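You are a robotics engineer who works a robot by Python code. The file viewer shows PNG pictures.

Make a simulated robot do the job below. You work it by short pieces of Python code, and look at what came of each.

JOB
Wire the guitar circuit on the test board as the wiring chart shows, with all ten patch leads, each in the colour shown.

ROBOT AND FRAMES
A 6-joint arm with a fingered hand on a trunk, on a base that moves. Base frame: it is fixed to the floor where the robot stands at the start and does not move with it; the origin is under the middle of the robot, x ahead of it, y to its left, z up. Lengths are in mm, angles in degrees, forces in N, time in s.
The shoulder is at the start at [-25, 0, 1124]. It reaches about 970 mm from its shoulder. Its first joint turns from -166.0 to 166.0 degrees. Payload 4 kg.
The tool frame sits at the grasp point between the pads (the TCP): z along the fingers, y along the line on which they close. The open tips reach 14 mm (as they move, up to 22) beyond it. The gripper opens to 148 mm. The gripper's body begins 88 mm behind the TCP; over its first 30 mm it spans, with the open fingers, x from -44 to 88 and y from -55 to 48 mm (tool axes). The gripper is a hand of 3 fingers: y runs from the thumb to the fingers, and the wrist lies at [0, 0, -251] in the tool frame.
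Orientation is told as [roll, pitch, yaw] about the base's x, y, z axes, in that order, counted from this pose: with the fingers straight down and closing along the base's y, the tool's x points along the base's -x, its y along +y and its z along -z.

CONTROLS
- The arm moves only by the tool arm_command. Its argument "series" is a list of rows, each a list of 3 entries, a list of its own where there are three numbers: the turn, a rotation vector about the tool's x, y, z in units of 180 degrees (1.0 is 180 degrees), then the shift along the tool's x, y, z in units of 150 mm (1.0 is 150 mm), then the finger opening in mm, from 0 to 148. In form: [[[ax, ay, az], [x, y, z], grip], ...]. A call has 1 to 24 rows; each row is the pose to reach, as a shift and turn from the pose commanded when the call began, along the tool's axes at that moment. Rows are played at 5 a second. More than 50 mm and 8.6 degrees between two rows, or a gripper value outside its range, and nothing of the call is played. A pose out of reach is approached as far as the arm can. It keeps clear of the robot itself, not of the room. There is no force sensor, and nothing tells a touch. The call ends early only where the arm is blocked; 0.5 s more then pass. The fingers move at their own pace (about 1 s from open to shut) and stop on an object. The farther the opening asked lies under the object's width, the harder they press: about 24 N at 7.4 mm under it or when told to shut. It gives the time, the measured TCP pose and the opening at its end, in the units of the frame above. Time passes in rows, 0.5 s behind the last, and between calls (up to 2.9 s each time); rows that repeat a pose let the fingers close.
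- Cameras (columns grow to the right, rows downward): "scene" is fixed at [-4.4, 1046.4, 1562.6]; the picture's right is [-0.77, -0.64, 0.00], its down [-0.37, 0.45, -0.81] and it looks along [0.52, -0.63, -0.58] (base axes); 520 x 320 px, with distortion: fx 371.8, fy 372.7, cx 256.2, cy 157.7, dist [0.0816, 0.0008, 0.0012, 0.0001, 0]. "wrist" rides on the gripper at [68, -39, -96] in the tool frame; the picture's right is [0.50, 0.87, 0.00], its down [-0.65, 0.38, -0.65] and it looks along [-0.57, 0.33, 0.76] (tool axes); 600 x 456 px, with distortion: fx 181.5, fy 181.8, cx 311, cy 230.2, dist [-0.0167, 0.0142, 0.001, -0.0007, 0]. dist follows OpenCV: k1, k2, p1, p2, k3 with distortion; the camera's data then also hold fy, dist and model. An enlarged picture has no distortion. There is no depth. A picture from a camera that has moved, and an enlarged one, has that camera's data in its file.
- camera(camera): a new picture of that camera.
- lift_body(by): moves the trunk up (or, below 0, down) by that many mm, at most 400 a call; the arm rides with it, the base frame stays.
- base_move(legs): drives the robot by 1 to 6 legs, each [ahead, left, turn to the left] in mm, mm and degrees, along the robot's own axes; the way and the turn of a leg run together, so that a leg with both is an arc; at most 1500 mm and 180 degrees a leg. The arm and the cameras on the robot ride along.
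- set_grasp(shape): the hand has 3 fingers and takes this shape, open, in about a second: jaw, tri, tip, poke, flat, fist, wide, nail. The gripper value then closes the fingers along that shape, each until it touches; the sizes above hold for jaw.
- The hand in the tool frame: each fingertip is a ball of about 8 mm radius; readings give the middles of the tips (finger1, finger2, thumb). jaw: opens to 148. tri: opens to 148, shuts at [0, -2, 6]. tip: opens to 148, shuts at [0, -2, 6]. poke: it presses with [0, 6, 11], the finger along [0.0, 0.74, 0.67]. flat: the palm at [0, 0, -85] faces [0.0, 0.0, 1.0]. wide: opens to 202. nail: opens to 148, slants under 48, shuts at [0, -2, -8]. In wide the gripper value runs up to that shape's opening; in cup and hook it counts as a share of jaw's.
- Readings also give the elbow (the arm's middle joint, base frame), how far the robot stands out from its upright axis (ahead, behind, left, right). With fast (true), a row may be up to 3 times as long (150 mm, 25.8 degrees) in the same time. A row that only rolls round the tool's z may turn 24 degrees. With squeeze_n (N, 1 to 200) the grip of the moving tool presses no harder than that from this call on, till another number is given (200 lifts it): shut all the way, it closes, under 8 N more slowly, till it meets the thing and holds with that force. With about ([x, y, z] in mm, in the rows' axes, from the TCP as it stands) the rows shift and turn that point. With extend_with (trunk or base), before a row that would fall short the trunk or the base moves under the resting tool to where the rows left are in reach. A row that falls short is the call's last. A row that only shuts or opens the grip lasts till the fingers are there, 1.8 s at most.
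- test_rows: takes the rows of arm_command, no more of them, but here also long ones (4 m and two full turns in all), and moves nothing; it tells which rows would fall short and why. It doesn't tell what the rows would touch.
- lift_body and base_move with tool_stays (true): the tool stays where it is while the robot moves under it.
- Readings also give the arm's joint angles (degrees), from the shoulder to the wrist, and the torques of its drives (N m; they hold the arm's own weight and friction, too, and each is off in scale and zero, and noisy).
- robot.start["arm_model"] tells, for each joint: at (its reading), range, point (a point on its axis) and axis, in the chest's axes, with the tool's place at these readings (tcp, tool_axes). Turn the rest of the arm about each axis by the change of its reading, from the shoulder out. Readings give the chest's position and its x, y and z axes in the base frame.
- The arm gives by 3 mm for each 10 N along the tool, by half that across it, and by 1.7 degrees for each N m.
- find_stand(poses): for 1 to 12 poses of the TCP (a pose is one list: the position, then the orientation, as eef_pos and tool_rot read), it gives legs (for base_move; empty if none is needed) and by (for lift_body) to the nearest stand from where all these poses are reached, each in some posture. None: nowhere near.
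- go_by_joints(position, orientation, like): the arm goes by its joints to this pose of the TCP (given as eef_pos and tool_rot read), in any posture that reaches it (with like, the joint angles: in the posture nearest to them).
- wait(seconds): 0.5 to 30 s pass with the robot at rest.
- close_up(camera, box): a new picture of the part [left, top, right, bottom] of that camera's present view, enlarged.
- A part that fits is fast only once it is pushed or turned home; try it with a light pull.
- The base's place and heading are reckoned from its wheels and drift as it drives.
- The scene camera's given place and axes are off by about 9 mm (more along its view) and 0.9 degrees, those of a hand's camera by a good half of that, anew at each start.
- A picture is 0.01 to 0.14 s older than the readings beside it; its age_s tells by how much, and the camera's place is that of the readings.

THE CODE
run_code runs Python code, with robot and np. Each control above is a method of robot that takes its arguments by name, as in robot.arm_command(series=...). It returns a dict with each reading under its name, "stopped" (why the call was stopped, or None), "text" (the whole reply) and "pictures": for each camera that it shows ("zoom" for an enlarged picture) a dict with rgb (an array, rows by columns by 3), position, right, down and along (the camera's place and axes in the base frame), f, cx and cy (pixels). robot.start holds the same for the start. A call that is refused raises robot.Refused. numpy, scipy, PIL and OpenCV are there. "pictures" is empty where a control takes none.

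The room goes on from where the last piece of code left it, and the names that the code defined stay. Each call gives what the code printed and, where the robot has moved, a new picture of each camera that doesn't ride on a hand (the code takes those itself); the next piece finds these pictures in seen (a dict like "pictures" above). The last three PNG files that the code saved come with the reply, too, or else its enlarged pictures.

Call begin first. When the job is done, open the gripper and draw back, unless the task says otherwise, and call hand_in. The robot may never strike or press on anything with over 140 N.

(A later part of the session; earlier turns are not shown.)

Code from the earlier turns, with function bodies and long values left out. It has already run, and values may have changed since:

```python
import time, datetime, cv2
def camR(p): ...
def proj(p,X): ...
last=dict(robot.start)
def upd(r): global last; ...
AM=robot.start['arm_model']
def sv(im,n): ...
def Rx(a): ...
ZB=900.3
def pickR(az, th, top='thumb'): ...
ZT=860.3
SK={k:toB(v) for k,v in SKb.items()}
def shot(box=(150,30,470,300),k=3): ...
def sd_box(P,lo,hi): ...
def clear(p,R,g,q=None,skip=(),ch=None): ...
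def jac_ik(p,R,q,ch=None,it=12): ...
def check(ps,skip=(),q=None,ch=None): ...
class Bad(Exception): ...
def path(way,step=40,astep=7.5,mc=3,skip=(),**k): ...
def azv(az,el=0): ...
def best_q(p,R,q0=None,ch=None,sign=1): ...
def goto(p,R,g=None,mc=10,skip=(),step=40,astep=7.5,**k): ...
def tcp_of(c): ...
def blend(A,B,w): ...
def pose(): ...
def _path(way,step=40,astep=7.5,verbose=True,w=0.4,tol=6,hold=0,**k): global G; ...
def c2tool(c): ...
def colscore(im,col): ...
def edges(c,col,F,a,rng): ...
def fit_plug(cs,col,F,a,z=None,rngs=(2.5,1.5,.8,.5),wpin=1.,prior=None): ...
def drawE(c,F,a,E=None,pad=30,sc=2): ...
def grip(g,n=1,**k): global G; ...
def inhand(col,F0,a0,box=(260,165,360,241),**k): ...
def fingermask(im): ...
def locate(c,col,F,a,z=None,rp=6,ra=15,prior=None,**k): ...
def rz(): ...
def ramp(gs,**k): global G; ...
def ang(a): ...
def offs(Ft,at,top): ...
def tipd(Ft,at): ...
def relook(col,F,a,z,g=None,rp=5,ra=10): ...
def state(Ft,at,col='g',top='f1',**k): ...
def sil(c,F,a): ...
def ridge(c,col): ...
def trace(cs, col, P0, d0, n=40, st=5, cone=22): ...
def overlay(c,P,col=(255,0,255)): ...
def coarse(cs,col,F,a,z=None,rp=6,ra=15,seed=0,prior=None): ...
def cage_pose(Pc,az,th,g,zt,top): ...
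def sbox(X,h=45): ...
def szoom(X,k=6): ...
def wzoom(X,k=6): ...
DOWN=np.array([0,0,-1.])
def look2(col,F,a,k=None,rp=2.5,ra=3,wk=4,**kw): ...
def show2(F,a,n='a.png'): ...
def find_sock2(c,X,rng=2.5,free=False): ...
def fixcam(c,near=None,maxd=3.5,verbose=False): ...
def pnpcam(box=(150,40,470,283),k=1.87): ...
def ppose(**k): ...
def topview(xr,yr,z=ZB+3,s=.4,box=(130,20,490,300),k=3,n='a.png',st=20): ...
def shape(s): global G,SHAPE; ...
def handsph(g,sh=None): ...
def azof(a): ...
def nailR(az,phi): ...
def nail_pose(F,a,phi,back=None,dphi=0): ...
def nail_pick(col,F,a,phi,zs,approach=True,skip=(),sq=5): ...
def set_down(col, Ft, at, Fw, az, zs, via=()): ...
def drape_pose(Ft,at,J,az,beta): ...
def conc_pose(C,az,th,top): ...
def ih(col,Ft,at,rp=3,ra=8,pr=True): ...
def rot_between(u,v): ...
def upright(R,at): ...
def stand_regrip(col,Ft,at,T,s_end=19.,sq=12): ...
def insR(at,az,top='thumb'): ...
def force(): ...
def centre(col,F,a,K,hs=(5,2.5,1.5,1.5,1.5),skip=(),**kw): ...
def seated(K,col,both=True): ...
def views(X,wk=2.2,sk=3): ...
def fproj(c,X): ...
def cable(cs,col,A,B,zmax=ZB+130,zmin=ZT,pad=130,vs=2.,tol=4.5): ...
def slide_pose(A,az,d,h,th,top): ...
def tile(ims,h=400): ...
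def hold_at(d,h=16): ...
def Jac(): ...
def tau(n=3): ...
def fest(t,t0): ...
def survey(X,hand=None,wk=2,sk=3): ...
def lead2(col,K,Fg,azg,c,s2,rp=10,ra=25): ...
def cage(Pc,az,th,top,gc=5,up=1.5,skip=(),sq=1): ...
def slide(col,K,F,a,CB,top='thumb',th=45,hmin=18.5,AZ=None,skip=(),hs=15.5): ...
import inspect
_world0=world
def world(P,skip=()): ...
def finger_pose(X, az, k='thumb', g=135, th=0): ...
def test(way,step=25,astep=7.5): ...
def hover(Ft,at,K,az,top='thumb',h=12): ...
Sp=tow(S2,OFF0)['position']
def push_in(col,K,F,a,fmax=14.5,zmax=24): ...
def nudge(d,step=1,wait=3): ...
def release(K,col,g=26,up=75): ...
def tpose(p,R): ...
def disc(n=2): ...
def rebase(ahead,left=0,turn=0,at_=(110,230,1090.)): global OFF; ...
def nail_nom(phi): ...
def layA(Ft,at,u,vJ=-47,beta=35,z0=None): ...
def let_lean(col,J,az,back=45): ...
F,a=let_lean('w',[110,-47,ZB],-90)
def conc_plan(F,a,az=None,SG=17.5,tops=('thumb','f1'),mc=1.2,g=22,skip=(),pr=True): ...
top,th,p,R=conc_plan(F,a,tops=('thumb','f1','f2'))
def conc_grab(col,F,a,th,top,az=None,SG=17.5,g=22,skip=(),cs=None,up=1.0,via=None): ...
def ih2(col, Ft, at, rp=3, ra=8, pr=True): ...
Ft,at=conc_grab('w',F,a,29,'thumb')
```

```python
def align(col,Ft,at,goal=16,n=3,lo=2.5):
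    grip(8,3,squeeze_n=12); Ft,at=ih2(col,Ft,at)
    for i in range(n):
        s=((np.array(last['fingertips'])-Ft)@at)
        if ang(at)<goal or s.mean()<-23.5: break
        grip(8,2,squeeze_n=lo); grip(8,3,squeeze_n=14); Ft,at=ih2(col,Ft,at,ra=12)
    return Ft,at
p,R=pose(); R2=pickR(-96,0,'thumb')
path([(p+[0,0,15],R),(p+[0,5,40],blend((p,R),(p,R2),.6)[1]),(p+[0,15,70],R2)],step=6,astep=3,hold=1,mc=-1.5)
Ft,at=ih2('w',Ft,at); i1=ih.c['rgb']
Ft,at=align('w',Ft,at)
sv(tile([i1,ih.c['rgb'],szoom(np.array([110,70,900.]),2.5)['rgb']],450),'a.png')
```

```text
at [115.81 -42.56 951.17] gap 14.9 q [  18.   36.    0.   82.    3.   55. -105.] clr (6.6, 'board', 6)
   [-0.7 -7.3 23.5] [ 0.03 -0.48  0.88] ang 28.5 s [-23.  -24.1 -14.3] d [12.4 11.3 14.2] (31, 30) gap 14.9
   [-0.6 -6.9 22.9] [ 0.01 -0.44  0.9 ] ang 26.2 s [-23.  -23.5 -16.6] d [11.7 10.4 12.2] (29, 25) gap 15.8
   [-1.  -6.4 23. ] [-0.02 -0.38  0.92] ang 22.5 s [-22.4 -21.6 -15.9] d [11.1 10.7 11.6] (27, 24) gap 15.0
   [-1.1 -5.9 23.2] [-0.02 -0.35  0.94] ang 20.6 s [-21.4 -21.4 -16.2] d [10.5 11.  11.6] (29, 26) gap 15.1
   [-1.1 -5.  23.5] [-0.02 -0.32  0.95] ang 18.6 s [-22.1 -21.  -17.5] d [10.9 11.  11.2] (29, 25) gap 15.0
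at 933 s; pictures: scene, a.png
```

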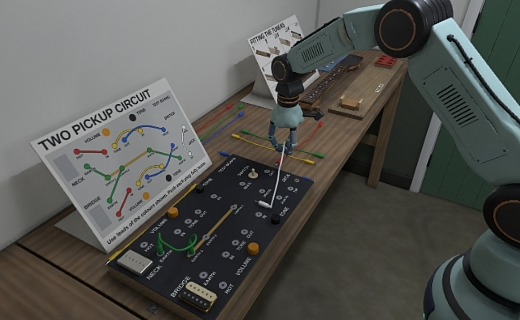

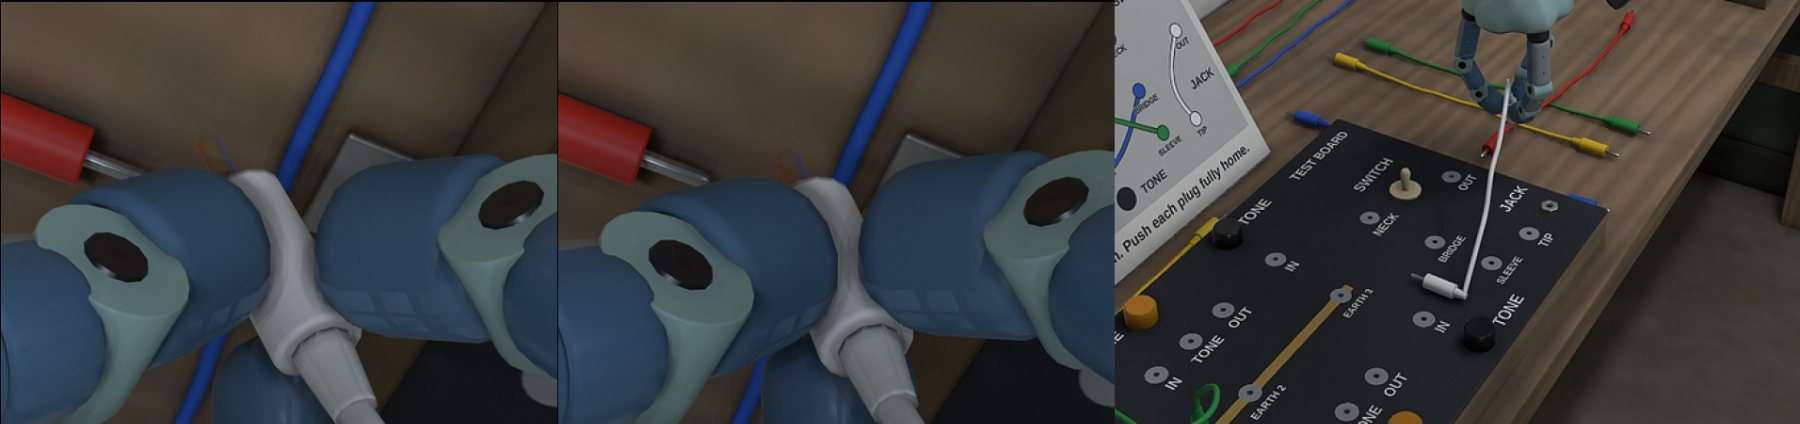

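```python
def azs(K): return azof(Sp-SK[K])
R1=insR(at,-40); ph,Rh=hover(Ft,at,'SWO',azs('SWO')-180,h=14); print(azs('SWO'),best_q(ph,Rh),clear(ph-[0,0,27],Rh,14)[:3])
way=[(np.array([100,40,1060.]),insR(at,-80)),(np.array([80,110,1215.]),R1),(np.array([-65,95,1215.]),R1)]
print(test(way+[(np.array([-65,95,1020.]),R1)]))
path(way,step=18,hold=5)
Ft,at=ih2('w',Ft,at); sv(szoom(np.array([-40,100,1030.]),2)['rgb'],'a.png')
```

```text
118.00793548922691 [  16.27   46.74    0.     62.83   14.45   77.79 -140.68] [(5.5, 'board', 20), (12.9, 'switch', 12), (16.8, 'swbase', 10)]
every row is in reach
fingertips at the last pose, as now bent (base frame): [[320.0, 375.0, 1017.0], [331.0, 393.0, 1017.0], [338.0, 377.0, 1014.0]]
at [ -65.46   94.91 1214.01] gap 14.5 q [  13.    3.    0.   92.    9.   95. -155.] clr (55.5, 'board', 0)
   [-1.  -4.3 23. ] [-0.04 -0.28  0.96] ang 16.5 s [-21.4 -19.9 -17.2] d [10.5 11.5 11.1] (25, 24) gap 14.5
at 942 s; pictures: scene, a.png
```

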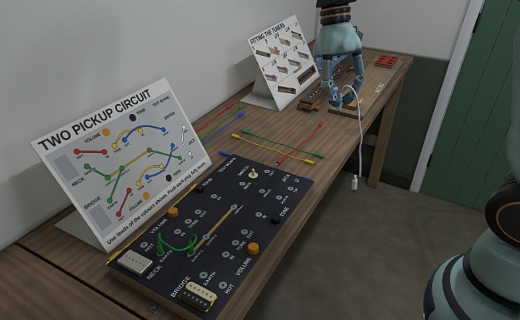

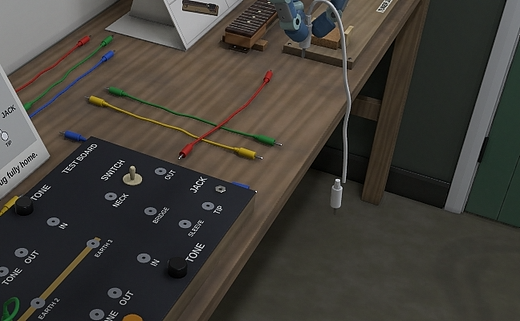

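```python
ph,Rh=hover(Ft,at,'SWO',azs('SWO')-180,h=14)
path([(np.array([-60,90,1030.]),R1),(np.array([30,70,1000.]),R1),(ph+[0,0,25],Rh),(ph,Rh)],step=12,hold=2,w=.6)
Ft,at=ih2('w',Ft,at); p,R=pose(); F,a=look2('w',p+R@Ft,R@at,'SWO')
sv(tile([szoom(np.array([40,60,890.]),3)['rgb'],drawE(look2.c,F,a,look2.E[0],pad=90),drawE(look2.s,F,a,look2.E[1],pad=50)],450),'a.png')
```

```text
at [141.61  23.72 951.79] gap 14.5 q [  15.   46.    0.   64.   13.   76. -139.] clr (28.4, 'switch', 10)
   [-1.6 -3.3 24.7] [-0.01 -0.28  0.96] ang 16.0 s [-22.4 -21.6 -18.6] d [11.3 10.  12.4] (33, 28) gap 14.5
  tip [ 1.13  0.06 15.15] axis [-0.02  0.01 -1.  ] (77, 52) [31, 46] fix [ 0.15 -0.65  0.  ] [ 0.39 -0.53  0.  ]
at 955 s; pictures: scene, a.png
```

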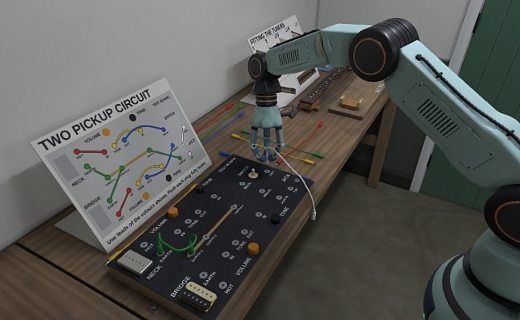

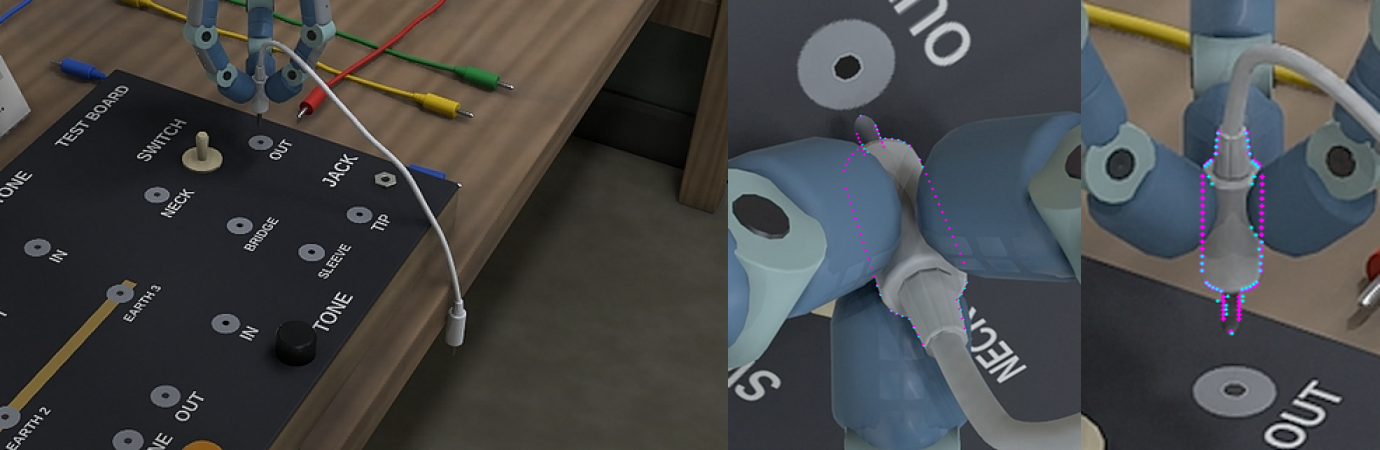

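```python
def insert(col,K,F,a,skip=(),rel_=True,g=26):
    F,a=centre(col,F,a,K,skip=skip); e=F+13.5*a-SK[K]
    ims=[drawE(look2.c,F,a,look2.E[0],pad=60),drawE(look2.s,F,a,look2.E[1],pad=40)]
    if np.hypot(*e[:2])>.8 or e[2]>3.5: sv(tile(ims,450),'a.png'); raise Bad('not centred')
    z,f=push_in(col,K,F,a); h=seated(K,col,both=False); ims+=push_in.ims
    sv(tile(ims,400),'a.png')
    if z<12: raise Bad('did not go in')
    if rel_ and h<.8:
        release(K,col,g=g); sv(tile(ims[:3]+[seated.im],400),'a.png')
    return h
def push_in(col,K,F,a,fmax=14.5,zmax=24):
    f0=np.mean([force()]+[(upd(robot.wait(seconds=.5)),force())[1] for i in range(1)]); z=0; h0=(F+13.5*a-SK[K])[2]; ims=[]; log=''
    while z<zmax+h0:
        dz=2.5 if z<h0+11 else 1.5; z+=dz
        nudge([0,0,-dz],step=1.3,wait=0); f=force()-f0; log+=f' {z-h0:.0f}:{f:.1f}'
        if abs(z-h0-5)<1.3: ims.append(szoom(SK[K]+[0,0,14],6)['rgb'][60:260,160:360])
        if f>fmax or (f>7.5 and z-h0<6): break
    print('  push',log); ims.append(szoom(SK[K]+[0,0,14],6)['rgb'][60:260,160:360]); push_in.ims=ims
    return z-h0,f
insert('w','SWO',F,a)
```

```text
tip [-0.04 -0.75  4.66] axis [ 0.   -0.01 -1.  ] (82, 59) [28, 54] fix [ 0.46 -0.76  0.  ] [ 0.27 -0.36  0.  ]
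  tip [-0.01 -0.7   2.22] axis [ 0.   -0.01 -1.  ] (87, 67) [32, 55] fix [ 0.02 -1.42  0.  ] [ 0.22 -0.32  0.  ]
  tip [-0.49  0.45  1.01] axis [ 0.  0. -1.] (82, 65) [32, 50] fix [ 0.72 -0.39  0.  ] [ 0.22 -0.31  0.  ]
  tip [0.03 0.46 1.59] axis [ 0.   -0.01 -1.  ] (82, 61) [30, 52] fix [ 0.75 -2.02  0.  ] [ 0.24 -0.33  0.  ]
  tip [0.03 0.38 1.71] axis [ 0.   -0.01 -1.  ] (82, 62) [30, 52] fix [ 0.77 -1.93  0.  ] [ 0.23 -0.33  0.  ]
  push  1:-0.0 3:0.8 6:3.1 8:3.4 11:6.1 13:9.6 15:10.3 16:12.1 18:9.5 19:12.0 21:12.0 22:14.6
  seated SWO [-0.04 -0.03  0.16] [ 0.01 -0.02 -1.  ] (35, 25)
  seated SWO [-0.03  0.38 -0.11] [ 0.    0.02 -1.  ] (101, 80)
at 973 s; pictures: scene, a.png
```

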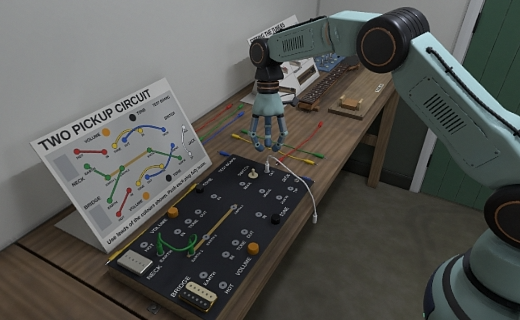

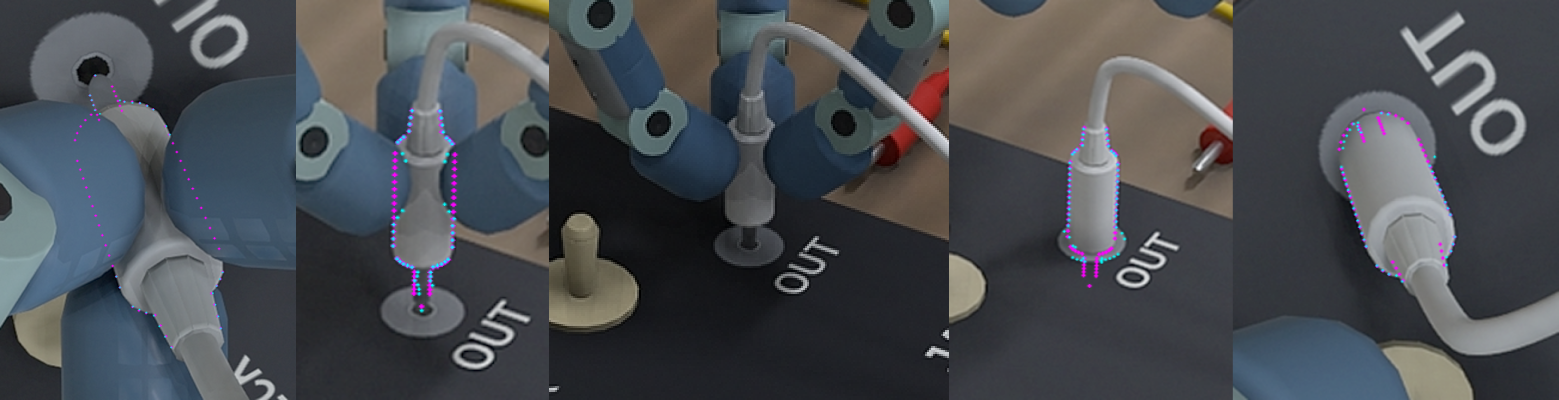

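```python
def blob(c,col,X,rad=60):
    # middle of the thickest patch of that colour near X
    ppm=c['f']/((X-c['position'])@c['along']); m=(colscore(c['rgb'],col)>0).astype('u1'); D=cv2.distanceTransform(m,cv2.DIST_L2,3)
    D[D>9*ppm]=0; u=proj(c,X)[0]; yy,xx=np.mgrid[:m.shape[0],:m.shape[1]]; D=D*(np.hypot(xx-u[0],yy-u[1])<rad*ppm)
    k=D>.8*D.max(); n,lab=cv2.connectedComponents(k.astype('u1')); k=lab==lab.ravel()[D.argmax()]
    uv=np.array([xx[k].mean(),yy[k].mean()]); d=camR(c)@np.r_[(uv-[c['cx'],c['cy']])/c['f'],1]
    return c['position'],d/np.linalg.norm(d),D.max()/ppm
def tri(rays):
    M=sum(np.eye(3)-np.outer(r[1],r[1]) for r in rays); b=sum((np.eye(3)-np.outer(r[1],r[1]))@r[0] for r in rays); X=np.linalg.solve(M,b)
    return X,[round(float(np.linalg.norm(np.cross(X-r[0],r[1]))),1) for r in rays]
def find_hang(col,X,top='thumb',ue=None):
    X=np.array(X,float); s=szoom(X,4); o,d,w=blob(s,col,X,70); X=o+d*((X[0] if ue is None else ue)-o[0])/d[0]; print('  scene ray',X.round(),round(w,1))
    goto(np.array([X[0]-5,X[1],max(X[2]+95,955)]),pickR(180,-8,top),60,hold=2,verbose=False)
    c=wzoom(X,2.5); X,res=tri([(o,d),blob(c,col,X,60)]); print('  tri',X.round(1),res)
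    c=wzoom(X,4); s=fixcam(szoom(X+[25,0,35],5),X); a=azv(180,-80)
    F,a=locate([c,s],col,X+a*13,a,rp=3,ra=20); print('  F',F,'az',round(azof(a)),'tilt',round(np.degrees(np.arccos(-a[2]))),fit_plug.info,[len(e) for e in fit_plug.E])
    sv(tile([drawE(c,F,a,fit_plug.E[0],pad=130),drawE(s,F,a,fit_plug.E[1],pad=100)],450),'a.png'); let_lean.c=c; let_lean.s=s
    return F,a
p,R=pose(); path([(p+[0,0,30],R)],verbose=False)
F,a=find_hang('w',[-35,75,840],top='f1')
print(last['joint angles'])
conc_plan(F,a,az=180,SG=16,tops=('thumb','f1','f2'))[:2]
```

```text
scene ray [-35.  61. 817.] 5.2
  tri [-31.   49.9 806.3] [0.4, 0.4]
  F [-30.28  49.97 798.86] az -90 tilt 1 (115, 67) [52, 63]
[12.4, 10.0, 0.0, 128.5, 8.3, 26.7, -140.6]
Traceback (most recent call last):
  File "code156", line 22, in <module>
    conc_plan(F,a,az=180,SG=16,tops=('thumb','f1','f2'))[:2]
    ~~~~~~~~~^^^^^^^^^^^^^^^^^^^^^^^^^^^^^^^^^^^^^^^^^^^
  File "code150", line 14, in conc_plan
    return min(out,key=lambda o:o[0])[1:]
           ~~~^^^^^^^^^^^^^^^^^^^^^^^
ValueError: min() iterable argument is empty
at 976 s; pictures: scene, a.png
```

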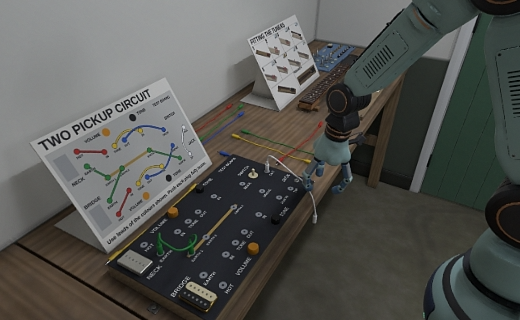

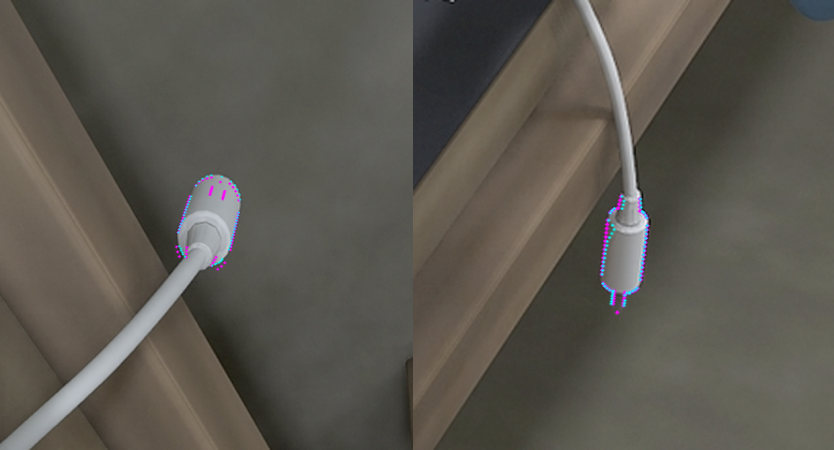

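```python
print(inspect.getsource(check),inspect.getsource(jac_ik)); print([ (j.get('range')) for j in AM['joints']] if 'joints' in AM else AM)
p0,R0_=pose()
for top in ('thumb','f1'):
  for th in (-30,-40):
    p,R=conc_pose(F-a*16+[-3,0,0],180,th,top); pre=p-R[:,2]*45
    way=[(p0+(pre-p0)*t,blend((p0,R0_),(p,R),t)[1]) for t in np.linspace(0,1,8)[1:]]
    print(top,th,best_q(p,R),best_q(p,R,sign=-1),clear(p,R,22)[:2],test(way+[(p,R)])[:200])
```

```text
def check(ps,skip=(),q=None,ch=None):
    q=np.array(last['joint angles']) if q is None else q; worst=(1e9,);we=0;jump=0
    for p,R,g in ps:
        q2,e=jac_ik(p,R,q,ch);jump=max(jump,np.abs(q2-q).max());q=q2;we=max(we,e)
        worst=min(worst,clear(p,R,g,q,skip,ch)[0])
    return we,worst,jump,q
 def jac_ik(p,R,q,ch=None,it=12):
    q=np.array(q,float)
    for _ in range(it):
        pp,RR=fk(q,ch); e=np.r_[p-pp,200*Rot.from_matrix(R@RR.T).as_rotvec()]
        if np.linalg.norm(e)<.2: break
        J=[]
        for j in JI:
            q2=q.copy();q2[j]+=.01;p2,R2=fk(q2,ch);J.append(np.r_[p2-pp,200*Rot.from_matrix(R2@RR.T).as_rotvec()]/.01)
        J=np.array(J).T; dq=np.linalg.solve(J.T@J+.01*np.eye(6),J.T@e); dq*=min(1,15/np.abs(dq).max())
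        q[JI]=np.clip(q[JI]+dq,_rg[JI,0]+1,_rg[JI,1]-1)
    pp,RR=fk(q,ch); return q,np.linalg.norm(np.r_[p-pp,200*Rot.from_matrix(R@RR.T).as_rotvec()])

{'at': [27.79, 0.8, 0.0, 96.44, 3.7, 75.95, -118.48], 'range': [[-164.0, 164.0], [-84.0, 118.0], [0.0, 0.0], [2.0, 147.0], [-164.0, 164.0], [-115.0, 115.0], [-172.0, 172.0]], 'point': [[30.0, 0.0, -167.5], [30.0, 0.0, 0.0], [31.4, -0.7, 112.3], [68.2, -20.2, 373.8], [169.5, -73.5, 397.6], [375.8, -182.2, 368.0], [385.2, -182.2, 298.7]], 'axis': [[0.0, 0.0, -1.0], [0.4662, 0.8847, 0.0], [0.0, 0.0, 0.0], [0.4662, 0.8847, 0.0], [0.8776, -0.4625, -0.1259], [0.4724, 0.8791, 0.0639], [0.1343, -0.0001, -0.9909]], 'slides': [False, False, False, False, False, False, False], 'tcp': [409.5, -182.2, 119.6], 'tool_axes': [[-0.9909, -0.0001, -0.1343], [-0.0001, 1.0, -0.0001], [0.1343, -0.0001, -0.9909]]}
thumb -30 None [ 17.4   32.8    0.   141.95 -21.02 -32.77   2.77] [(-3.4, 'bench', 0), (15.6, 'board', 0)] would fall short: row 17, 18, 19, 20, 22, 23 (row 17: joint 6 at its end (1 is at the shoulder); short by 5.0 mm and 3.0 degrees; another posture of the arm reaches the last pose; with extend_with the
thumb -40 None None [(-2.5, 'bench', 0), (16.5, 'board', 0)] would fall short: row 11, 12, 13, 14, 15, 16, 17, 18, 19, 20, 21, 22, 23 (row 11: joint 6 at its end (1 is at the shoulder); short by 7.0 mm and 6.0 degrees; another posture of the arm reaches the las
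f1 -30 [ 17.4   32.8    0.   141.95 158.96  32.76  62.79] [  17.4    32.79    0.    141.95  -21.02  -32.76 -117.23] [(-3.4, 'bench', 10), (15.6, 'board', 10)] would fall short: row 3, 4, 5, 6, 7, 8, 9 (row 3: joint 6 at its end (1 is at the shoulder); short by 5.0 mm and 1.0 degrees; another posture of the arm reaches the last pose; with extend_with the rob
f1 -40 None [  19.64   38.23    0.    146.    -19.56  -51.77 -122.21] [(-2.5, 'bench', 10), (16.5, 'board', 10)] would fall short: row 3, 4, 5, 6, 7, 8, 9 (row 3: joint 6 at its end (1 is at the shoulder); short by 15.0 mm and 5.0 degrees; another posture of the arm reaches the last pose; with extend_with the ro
at 976 s; pictures: scene
```

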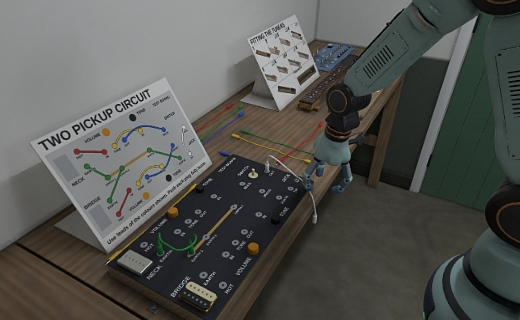

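```python
def hang_pose(F,a,th,lat,top,dl=5.,SG=15.5):
    R=Rx(lat)@pickR(180,th,top); return F-a*SG+[-dl,0,0]-R[:,2]*6,R
p0,R0_=pose(); q0=np.array(last['joint angles'])
for top in ('thumb','f1','f2'):
  for th,lat in ((-24,18),(-24,-18),(-28,20),(-28,-20)):
    p,R=hang_pose(F,a,th,lat,top); q=best_q(p,R); q2=best_q(p-R[:,2]*45,R)
    print(top,th,lat,None if q is None else q.round(),None if q2 is None else q2.round(),clear(p,R,20)[:1],clear(p-R[:,2]*20+[-6,0,0],R,20)[:1])
```

```text
thumb -24 18 [  27.   35.    0.  133.  106.   31. -129.] [  31.   28.    0.  136.   96.   31. -121.] [(-1.5, 'bench', 3)] [(12.6, 'bench', 13)]
thumb -24 -18 [   3.   33.    0.  141. -151.   30.  143.] [   1.   24.    0.  146. -145.   27.  139.] [(-1.5, 'bench', 3)] [(12.6, 'bench', 3)]
thumb -28 20 [  29.   36.    0.  135.  112.   36. -136.] [  34.   29.    0.  138.  102.   36. -130.] [(-1.2, 'bench', 0)] [(14.2, 'bench', 0)]
thumb -28 -20 [   3.   34.    0.  143. -155.   38.  147.] None [(-1.2, 'bench', 0)] [(14.2, 'bench', 0)]
f1 -24 18 [ 27.  35.   0. 133. 106.  31. 111.] [ 31.  28.   0. 136.  96.  31. 119.] [(-1.5, 'bench', 13)] [(12.6, 'bench', 23)]
f1 -24 -18 [   3.   33.    0.  141. -151.   30.   23.] [   1.   24.    0.  146. -145.   27.   19.] [(-1.5, 'bench', 13)] [(12.6, 'bench', 13)]
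f1 -28 20 [ 29.  36.   0. 135. 112.  36. 104.] [ 34.  29.   0. 138. 102.  36. 110.] [(-1.2, 'bench', 10)] [(14.2, 'bench', 10)]
f1 -28 -20 [   3.   34.    0.  143. -155.   38.   27.] None [(-1.2, 'bench', 10)] [(14.2, 'bench', 10)]
f2 -24 18 [ 27.  35.   0. 133. 106.  31.  -9.] [ 31.  28.   0. 136.  96.  31.  -1.] [(-1.5, 'bench', 3)] [(12.6, 'bench', 3)]
f2 -24 -18 [   3.   33.    0.  141. -151.   30.  -97.] [   1.   24.    0.  146. -145.   27. -101.] [(-1.5, 'bench', 3)] [(12.6, 'bench', 23)]
f2 -28 20 [ 29.  36.   0. 135. 112.  36. -16.] [ 34.  29.   0. 138. 102.  36. -10.] [(-1.2, 'bench', 0)] [(14.2, 'bench', 0)]
f2 -28 -20 [   3.   34.    0.  143. -155.   38.  -93.] None [(-1.2, 'bench', 0)] [(14.2, 'bench', 0)]
at 976 s; pictures: none, as the robot has not moved
```

```python
p,R=hang_pose(F,a,-26,19,'thumb')
p0,R0_=pose(); path([(p0+[-40,0,0],R0_)],verbose=False); grip(22,1,squeeze_n=200)
goto(np.array([-80,35,925.]),Rx(19)@pickR(180,-8,'thumb'),22,hold=1)
goto(p-R[:,2]*40+[-8,0,0],R,22,hold=2,w=.6,step=12,astep=4)
c2=wzoom(F-a*15,4); s=let_lean.s
F2,a2=locate([c2,let_lean.c],'w',F,a,rp=2.5,ra=4); print(F2,a2,fit_plug.info)
F3,a3=locate([c2,s],'w',F,a,rp=2.5,ra=4); print(F3,a3,fit_plug.info)
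cw=shot((200,90,420,260),2.7); im=overlay(cw,np.array([[-19.5,v,z] for v in range(0,110,4) for z in (860,840,820,800)],float))
sv(tile([drawE(c2,F2,a2,None,pad=120),im],500),'a.png')
```

```text
at [-79.73  35.3  925.  ] gap 22.7 q [ 30.  17.   0. 129.  41.  38. -65.] clr (57.5, 'board', 12)
at [-63.59  36.04 853.18] gap 22.8 q [  33.   29.    0.  138.  102.   34. -129.] clr (23.8, 'bench', 10)
[-31.32  49.01 796.26] [-0. -0. -1.] (94, 58)
[-29.69  48.67 797.46] [ 0.   -0.01 -1.  ] (95, 76)
at 985 s; pictures: scene, a.png
```

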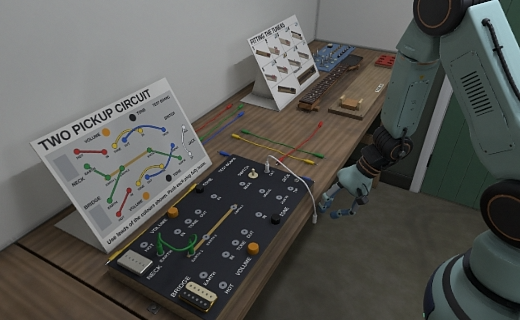

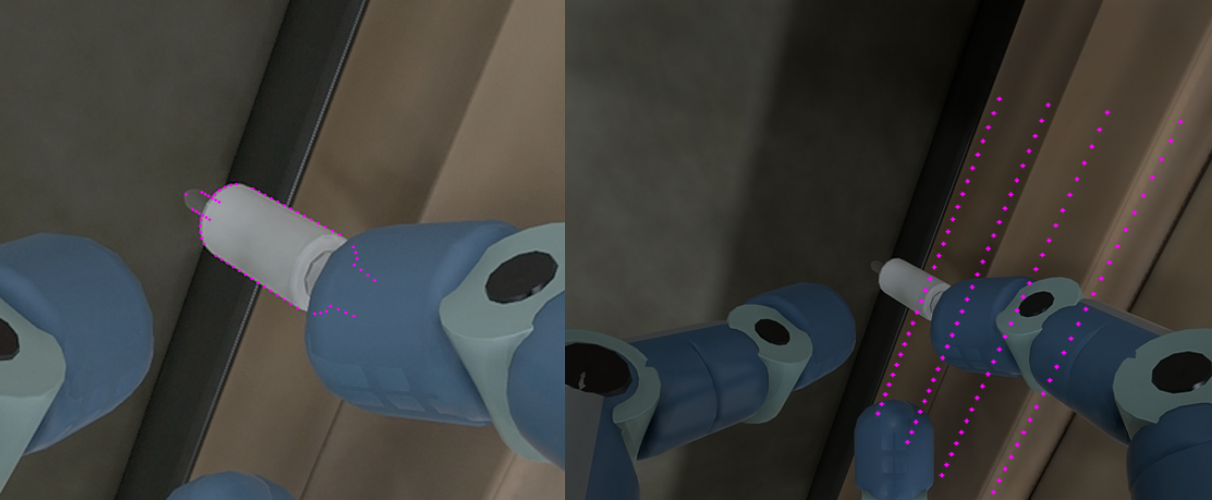

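```python
def world(P,skip=()):
    D=_world0(P,skip)
    if 'bench' not in skip:
        D['bench']=np.minimum(sd_box(P,(-20,-1500,826),(600,1500,ZT)),sd_box(P,(-8,-1500,700),(600,1500,830)))
        D['bench2']=sd_box(P,(-700,534,780),(600,1500,ZT))
    D['jig2']=sd_box(P,(-200,553,800),(2,820,ZT+50))
    return D
F=(F2+F3)/2; a=DOWN.copy()
for dl in (2,3.5,5):
    p,R=hang_pose(F,a,-26,19,'thumb',dl=dl,SG=14); print(dl,clear(p,R,20)[:1],clear(p,R,14)[:1])
p,R=hang_pose(F,a,-26,19,'thumb',dl=5,SG=14); p=p+.7*(pose()[0]-tcp_of(c2)[0])
path([(p-R[:,2]*15+[-8,0,0],R,22)],step=8,w=0,hold=1,mc=0,verbose=False); ims=[shot((260,162,360,238),6)['rgb']]
path([(p,R,21)],step=3,w=0,hold=2,mc=-1.5,verbose=False)
Ft,at=ih('w',R.T@(F-p),R.T@a); ims.append(ih.c['rgb']); sv(tile(ims,450),'a.png')
```

```text
2 [(-3.9, 'bench', 1)] [(-2.5, 'bench', 1)]
3.5 [(-2.4, 'bench', 1)] [(-1.0, 'bench', 1)]
5 [(-0.9, 'bench', 1)] [(0.5, 'bench', 1)]
   [-6.24 -2.61 21.43] [-0.32 -0.49  0.81] ang 35.6 s [-25.2 -15.8  -6.8] d [13.7 15.8 22.3] (46, 40) r [16.5 17.9 18.8] z [4.6 4.3 5.7] 22.1 988.4
at 989 s; pictures: scene, a.png
```

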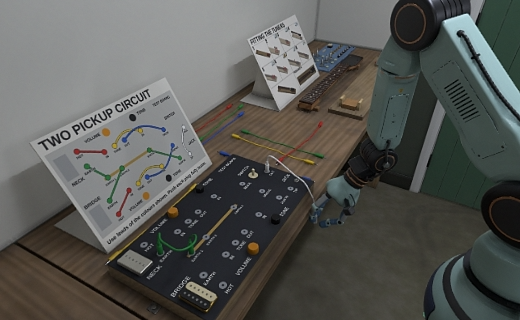

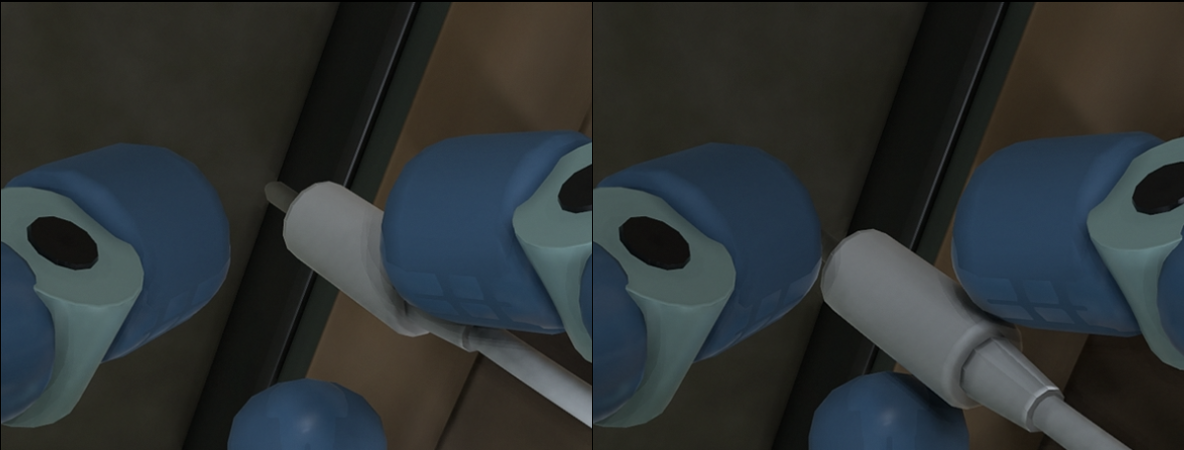

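```python
p,R=pose(); path([(p+[1.5,0,-3.5],R)],step=2,w=0,hold=2,mc=-3,verbose=False)
Ft,at=ih('w',Ft+R.T@np.array([-1.5,0,3.5]),at); ims=[ih.c['rgb']]
ramp(list(np.linspace(21,8,13))+[8]*3,squeeze_n=5); Ft,at=ih('w',Ft,at); ims.append(ih.c['rgb']); sv(tile(ims,450),'a.png')
```

```text
[-4.87 -0.25 21.96] [-0.31 -0.49  0.82] ang 35.4 s [-23.7 -14.6  -5.5] d [15.5 15.2 24.4] (56, 48) r [19.3 18.  18.8] z [6.6 6.6 5.7] 21.6 990.2
   [-3.37 -4.52 18.7 ] [-0.16 -0.49  0.86] ang 31.0 s [-18.7 -14.3  -9.9] d [12.4 12.2 13.4] (21, 19) r [12.2 13.6 11.3] z [4.1 4.8 3.8] 14.4 993.7
at 994 s; pictures: scene, a.png
```

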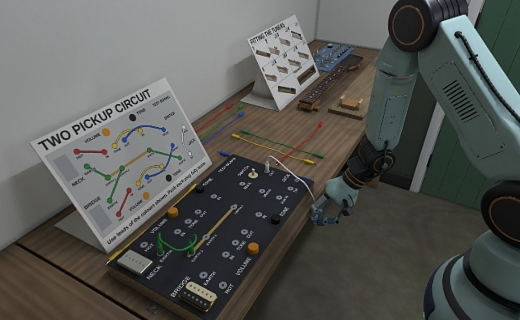

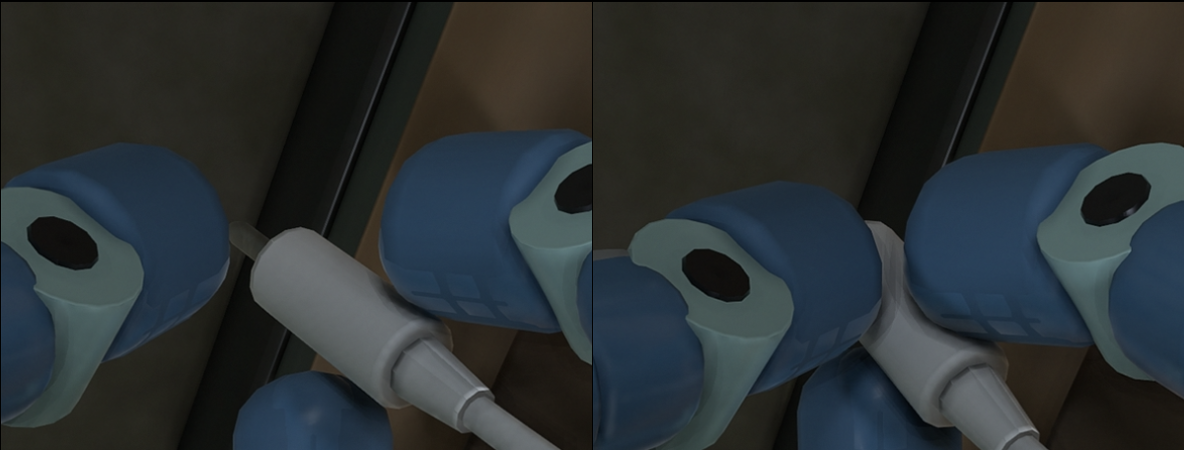

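```python
p,R=pose()
path([(p+[-12,0,5],R),(p+[-22,0,30],R)],step=5,w=0,hold=1,mc=-3,verbose=False)
goto(np.array([-55,30,930.]),Rx(10)@pickR(180,-5,'thumb'),hold=1,step=12,astep=4)
goto(np.array([20,0,975.]),pickR(165,0,'thumb'),hold=1,step=12,astep=4)
Ft,at=ih2('w',Ft,at); Ft,at=align('w',Ft,at,goal=14,n=4)
sv(tile([ih.c['rgb'],szoom(np.array([70,20,950.]),3)['rgb']],450),'a.png')
```

```text
at [-54.85  30.58 929.77] gap 14.8 q [ 23.  16.   0. 125.  26.  33. -46.] clr (20.5, 'bench', 12)
at [ 20.41   0.38 975.41] gap 14.8 q [ 17.  20.   0. 106.   3.  46.  -5.] clr (35.7, 'board', 10)
   [-7.3 -6.2  8.1] [-0.36 -0.52  0.78] ang 39.2 s [-14.9  -5.9  -3.2] d [16.3 11.2  9.1] (9, 6) gap 14.8
   [ 0.8  0.1 -1.7] [-0.26 -0.08  0.96] ang 16.0 s [2.4 8.6 5. ] d [10.9 12.   8.6] (13, 6) gap 14.8
   [-0.2  4.4 -4.3] [ 0.14 -0.45  0.88] ang 28.1 s [ 9.   5.6 10.4] d [ 9.5 12.6  8.7] (14, 10) gap 14.1
   [-0.8  4.6 -2.8] [ 0.27 -0.48  0.83] ang 33.5 s [9.7 3.7 9.7] d [10.2 12.1  8.9] (12, 8) gap 12.8
   [-0.6  4.5 -1.5] [ 0.35 -0.44  0.83] ang 34.2 s [10.6  2.   9.5] d [ 8.6 12.8  8.4] (13, 8) gap 10.2
   [ 2.8  0.5 -3.4] [-0.04 -0.14  0.99] ang 8.3 s [ 8.1 10.4 10.1] d [10.5 17.   9.4] (26, 13) gap 6.7
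at 1009 s; pictures: scene, a.png
```

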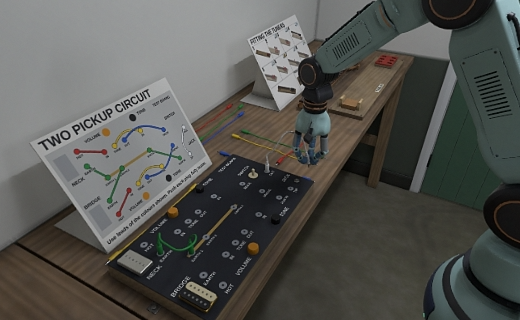

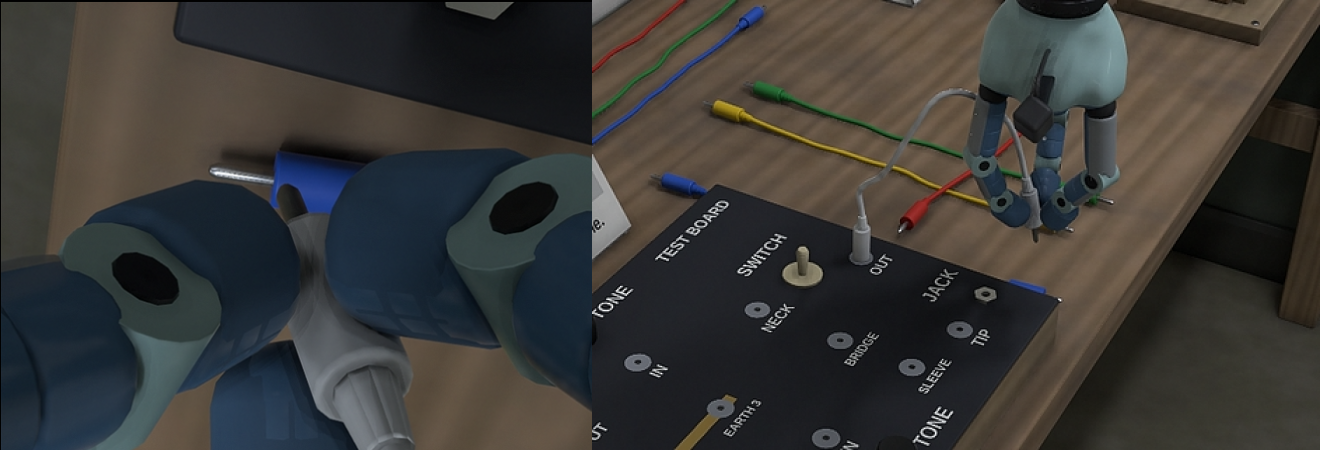

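```python
_cs0=colscore; WTH=44
def colscore(im,col):
    if col!='w': return _cs0(im,col)
    a=im.astype('f4'); return np.minimum((a.min(-1)-WTH)/12,(0.15-(a.max(-1)-a.min(-1))/(a.max(-1)+1))/.05)
Ft,at=ih2('w',np.array([-2,-6,20.]),np.array([-.1,-.42,.9])/1.0,rp=2,ra=6); print(rz())
sv(tile([drawE(ih.c,Ft,at,fit_plug.E[0]),((colscore(ih.c['rgb'],'w')>0)[...,None]*np.array([255,255,255])).astype('u1')],450),'a.png')
```

```text
[-1.2  3.6 22.5] [-0.08 -0.21  0.98] ang 12.8 s [-17.5 -14.4 -14.1] d [12.1 13.4 16.8] (40, 26) gap 6.7
('r', array([12.6, 14.5,  9.9]), 'z', array([5.7, 7.2, 5.3]), 6.7, 1008.6)
at 1009 s; pictures: a.png
```

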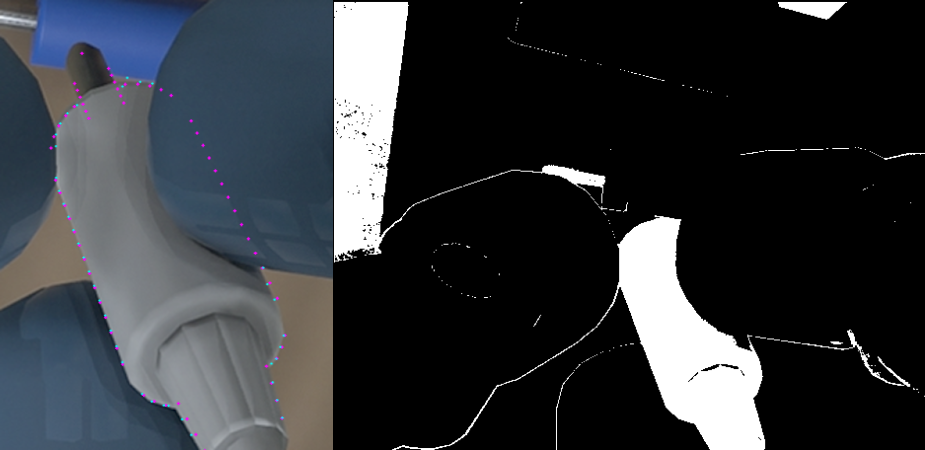

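```python
Ft,at=ih('w',Ft,at,rp=1.5,ra=4)
ph,Rh=hover(Ft,at,'TIP',160,h=12)
path([(ph+[0,-15,18],Rh),(ph,Rh)],step=8,astep=3,hold=2,w=.6)
Ft,at=ih('w',Ft,at,rp=2,ra=6); p,R=pose(); F,a=look2('w',p+R@Ft,R@at,'TIP')
sv(tile([szoom(np.array([70,40,940.]),3)['rgb'],drawE(look2.c,F,a,look2.E[0],pad=90),drawE(look2.s,F,a,look2.E[1],pad=50)],450),'a.png')
```

```text
[-1.89  3.94 23.86] [-0.06 -0.22  0.97] ang 13.5 s [-18.6 -15.8 -15.1] d [13.2 12.6 17.7] (40, 27) r [12.6 14.5  9.9] z [5.7 7.2 5.3] 6.7 1008.6
at [ 35.78  65.9  947.74] gap 8.3 q [ 10.  17.   0. 120.   7.  23.   3.] clr (30.9, 'board', 20)
   [-1.27  2.58 23.31] [-0.02 -0.25  0.97] ang 14.5 s [-18.  -17.  -12.9] d [13.1 11.1 18.4] (39, 32) r [13.8 13.3 12. ] z [6.1 6.4 6.3] 8.3 1011.8
  tip [-0.94 -0.49 13.64] axis [ 0.01  0.   -1.  ] (85, 56) [39, 46] fix [ 1.86 -2.88  0.  ] [ 0.43 -0.53  0.  ]
at 1012 s; pictures: scene, a.png
```

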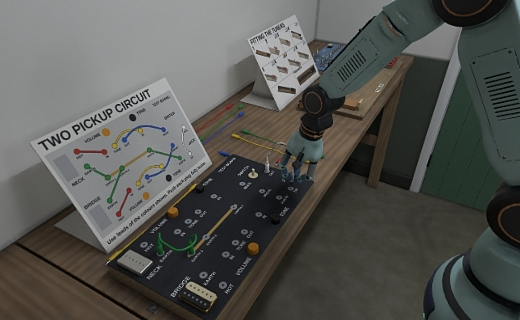

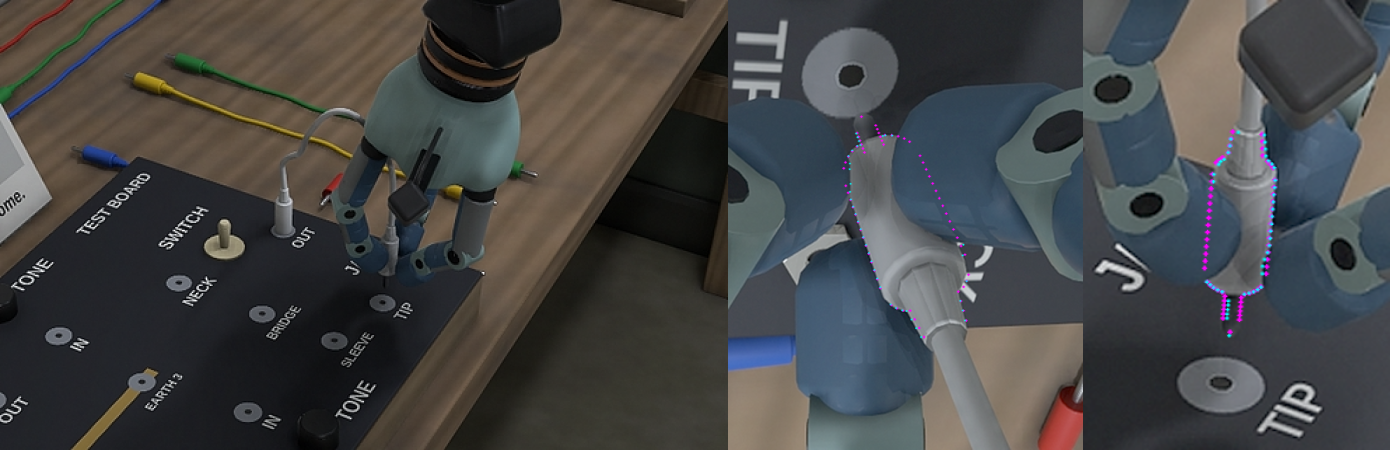

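```python
F,a=centre('w',F,a,'TIP'); ims=[drawE(look2.c,F,a,look2.E[0],pad=60),drawE(look2.s,F,a,look2.E[1],pad=40)]
e=F+13.5*a-SK['TIP']
if np.hypot(*e[:2])<.8:
    push_in('w','TIP',F,a,fmax=6,zmax=8)
    F,a=look2('w',SK['TIP']+[0,0,7],DOWN,'TIP',wpin=.2); ims+=[drawE(look2.c,F,a,look2.E[0],pad=60),drawE(look2.s,F,a,look2.E[1],pad=40)]
sv(tile(ims,420),'a.png')
```

```text
tip [1.51 0.87 4.34] axis [-0.01  0.03 -1.  ] (95, 76) [43, 52] fix [ 1.01 -0.29  0.  ] [ 0.52 -0.58  0.  ]
  tip [ 0.78 -0.16  2.26] axis [ 0.  0. -1.] (91, 79) [44, 47] fix [ 0.57 -2.43  0.  ] [ 0.44 -0.43  0.  ]
  tip [-0.1  -0.42  1.37] axis [ 0.01  0.01 -1.  ] (94, 81) [46, 48] fix [ 2.12 -0.51  0.  ] [ 0.43 -0.41  0.  ]
  tip [-0.71  0.22  1.13] axis [ 0.01  0.02 -1.  ] (89, 78) [42, 47] fix [-0.18 -1.74  0.  ] [ 0.49 -0.53  0.  ]
  tip [0.17 1.51 2.94] axis [ 0.01  0.05 -1.  ] (97, 65) [45, 52] fix [ 1.1  -1.65  0.  ] [ 0.49 -0.53  0.  ]
at 1016 s; pictures: scene, a.png
```

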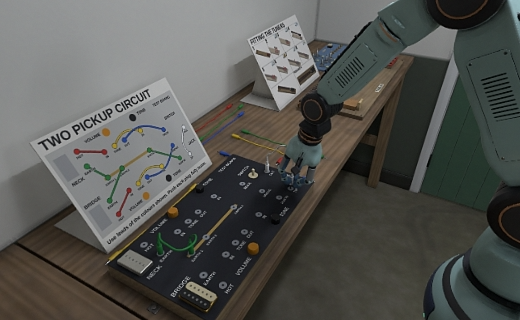

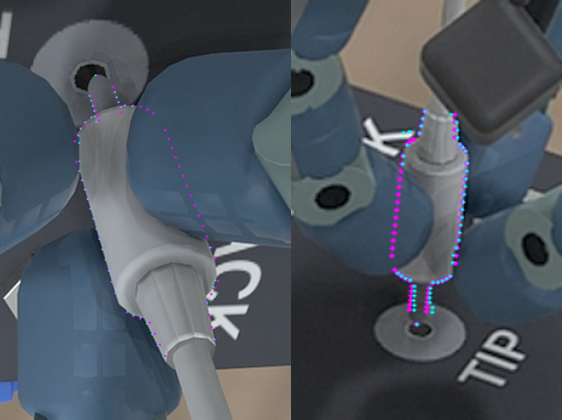

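```python
def centre(col,F,a,K,hs=(5,2.5,1.5,1.5,1.5,1.5,1.5),skip=(),**kw):
    for i,hz in enumerate(hs):
        tip=F+13.5*a;e=tip-SK[K];tl=np.degrees(np.arccos(-a[2]))
        if (i>=2 or hs[0]<2) and np.hypot(*e[:2])<(.45 if i<4 else .65) and e[2]<2.8 and tl<4: return F,a
        pp,RR=pose();Q=rot_between(a,DOWN) if tl>(1.5 if i==0 and hs[0]>2 else 3.5) else np.eye(3)
        tgt=SK[K]+[0,0,hz]
        if i>=2 or hs[0]<2:
            tgt[:2]+=.25*e[:2]
            if 0.6<e[2]<2.4: tgt[2]=tip[2]
        path([(tgt+Q@(pp-tip),Q@RR)],step=3,astep=3,w=0,hold=2,verbose=False,mc=-1,skip=skip)
        a=Q@a;F,a=look2(col,tgt-13.5*a,a,K,wk=5,rp=2,ra=3,**kw)
    return F,a
F,a=centre('w',F,a,'TIP',hs=(1.5,)*5); ims=[drawE(look2.c,F,a,look2.E[0],pad=60),drawE(look2.s,F,a,look2.E[1],pad=40)]
e=F+13.5*a-SK['TIP']
if np.hypot(*e[:2])<.8:
    push_in('w','TIP',F,a,fmax=6,zmax=8)
    F,a=look2('w',SK['TIP']+[0,0,7],DOWN,'TIP',wpin=.2); ims+=[drawE(look2.c,F,a,look2.E[0],pad=60),drawE(look2.s,F,a,look2.E[1],pad=40)]
sv(tile(ims,420),'a.png')
```

```text
tip [-0.05  0.3   1.71] axis [ 0.01  0.05 -1.  ] (91, 71) [44, 47] fix [ 2.26 -1.7   0.  ] [ 0.49 -0.52  0.  ]
  push  1:0.7 3:1.9 6:3.0 8:3.6
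  tip [-0.15  0.4  -6.38] axis [ 0.03  0.04 -1.  ] (87, 81) [44, 43] fix [ 1.   -2.02  0.  ] [ 0.42 -0.4   0.  ]
at 1021 s; pictures: scene, a.png
```

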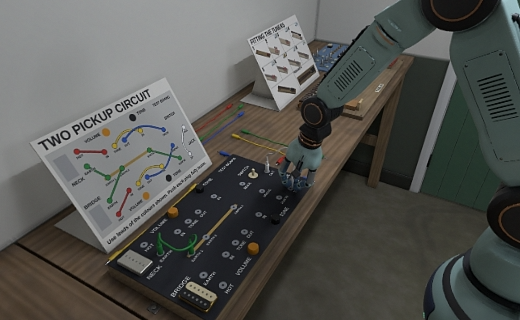

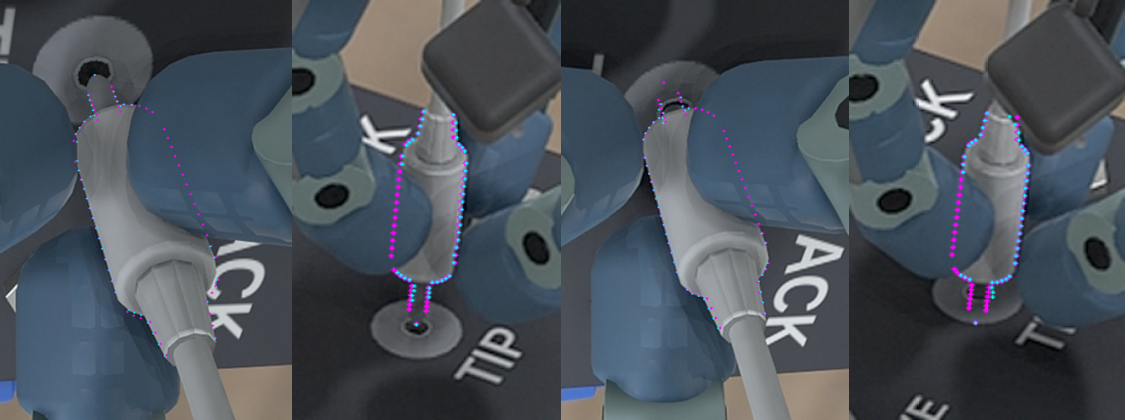

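```python
def regrip_home(col,K,F,az,top='thumb',SG=20,opened=False):
    if not opened: ramp(list(np.linspace(11,23,8)),squeeze_n=5)
    p,R=conc_pose(np.r_[SK[K][:2],F[2]+SG],az,0,top)
    path([(p,R)],step=2,astep=2.5,w=0,hold=2,mc=-1,verbose=False)
    for i in range(2):
        c=fixcam(wzoom(SK[K],3),SK[K]); e=p-tcp_of(c)[0]; print('  hand off',e.round(1),c['nfix'])
        if np.linalg.norm(e[:2])<.8: break
        nudge(e*[1,1,0],wait=.5)
    F,a=look2(col,np.r_[SK[K][:2],F[2]],DOWN,K,wpin=.2)
    ramp(list(np.linspace(22,8,10))+[8]*2,squeeze_n=5); grip(4,3,squeeze_n=14); print('  ',*rz())
    push_in(col,K,F,a); h=seated(K,col,both=False); sv(tile(push_in.ims+[seated.im],400),'a.png')
    if h<.8: release(K,col); sv(seated.im,'a.png')
    return h
regrip_home('w','TIP',F,160)
```

```text
hand off [-1.8  1.6 -1.1] 2
  hand off [ 0.1  0.1 -1.1] 2
  tip [ 0.06 -0.07 -6.94] axis [ 0.01  0.05 -1.  ] (103, 101) [53, 50] fix [ 1.28 -2.09  0.  ] [ 0.43 -0.41  0.  ]
   r [11.1 11.8 10.6] z [5.5 4.7 4.7] 9.8 1029.9
  push  9:4.6 12:9.2 13:10.9 15:11.9 16:13.2 18:11.7 19:11.7 21:13.3 22:15.4
  seated TIP [-0.1  -0.04  0.56] [ 0.01 -0.01 -1.  ] (33, 26)
  seated TIP [-0.22  0.13 -3.64] [-0.07  0.17 -0.98] (65, 44)
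at 1041 s; pictures: scene, a.png
```

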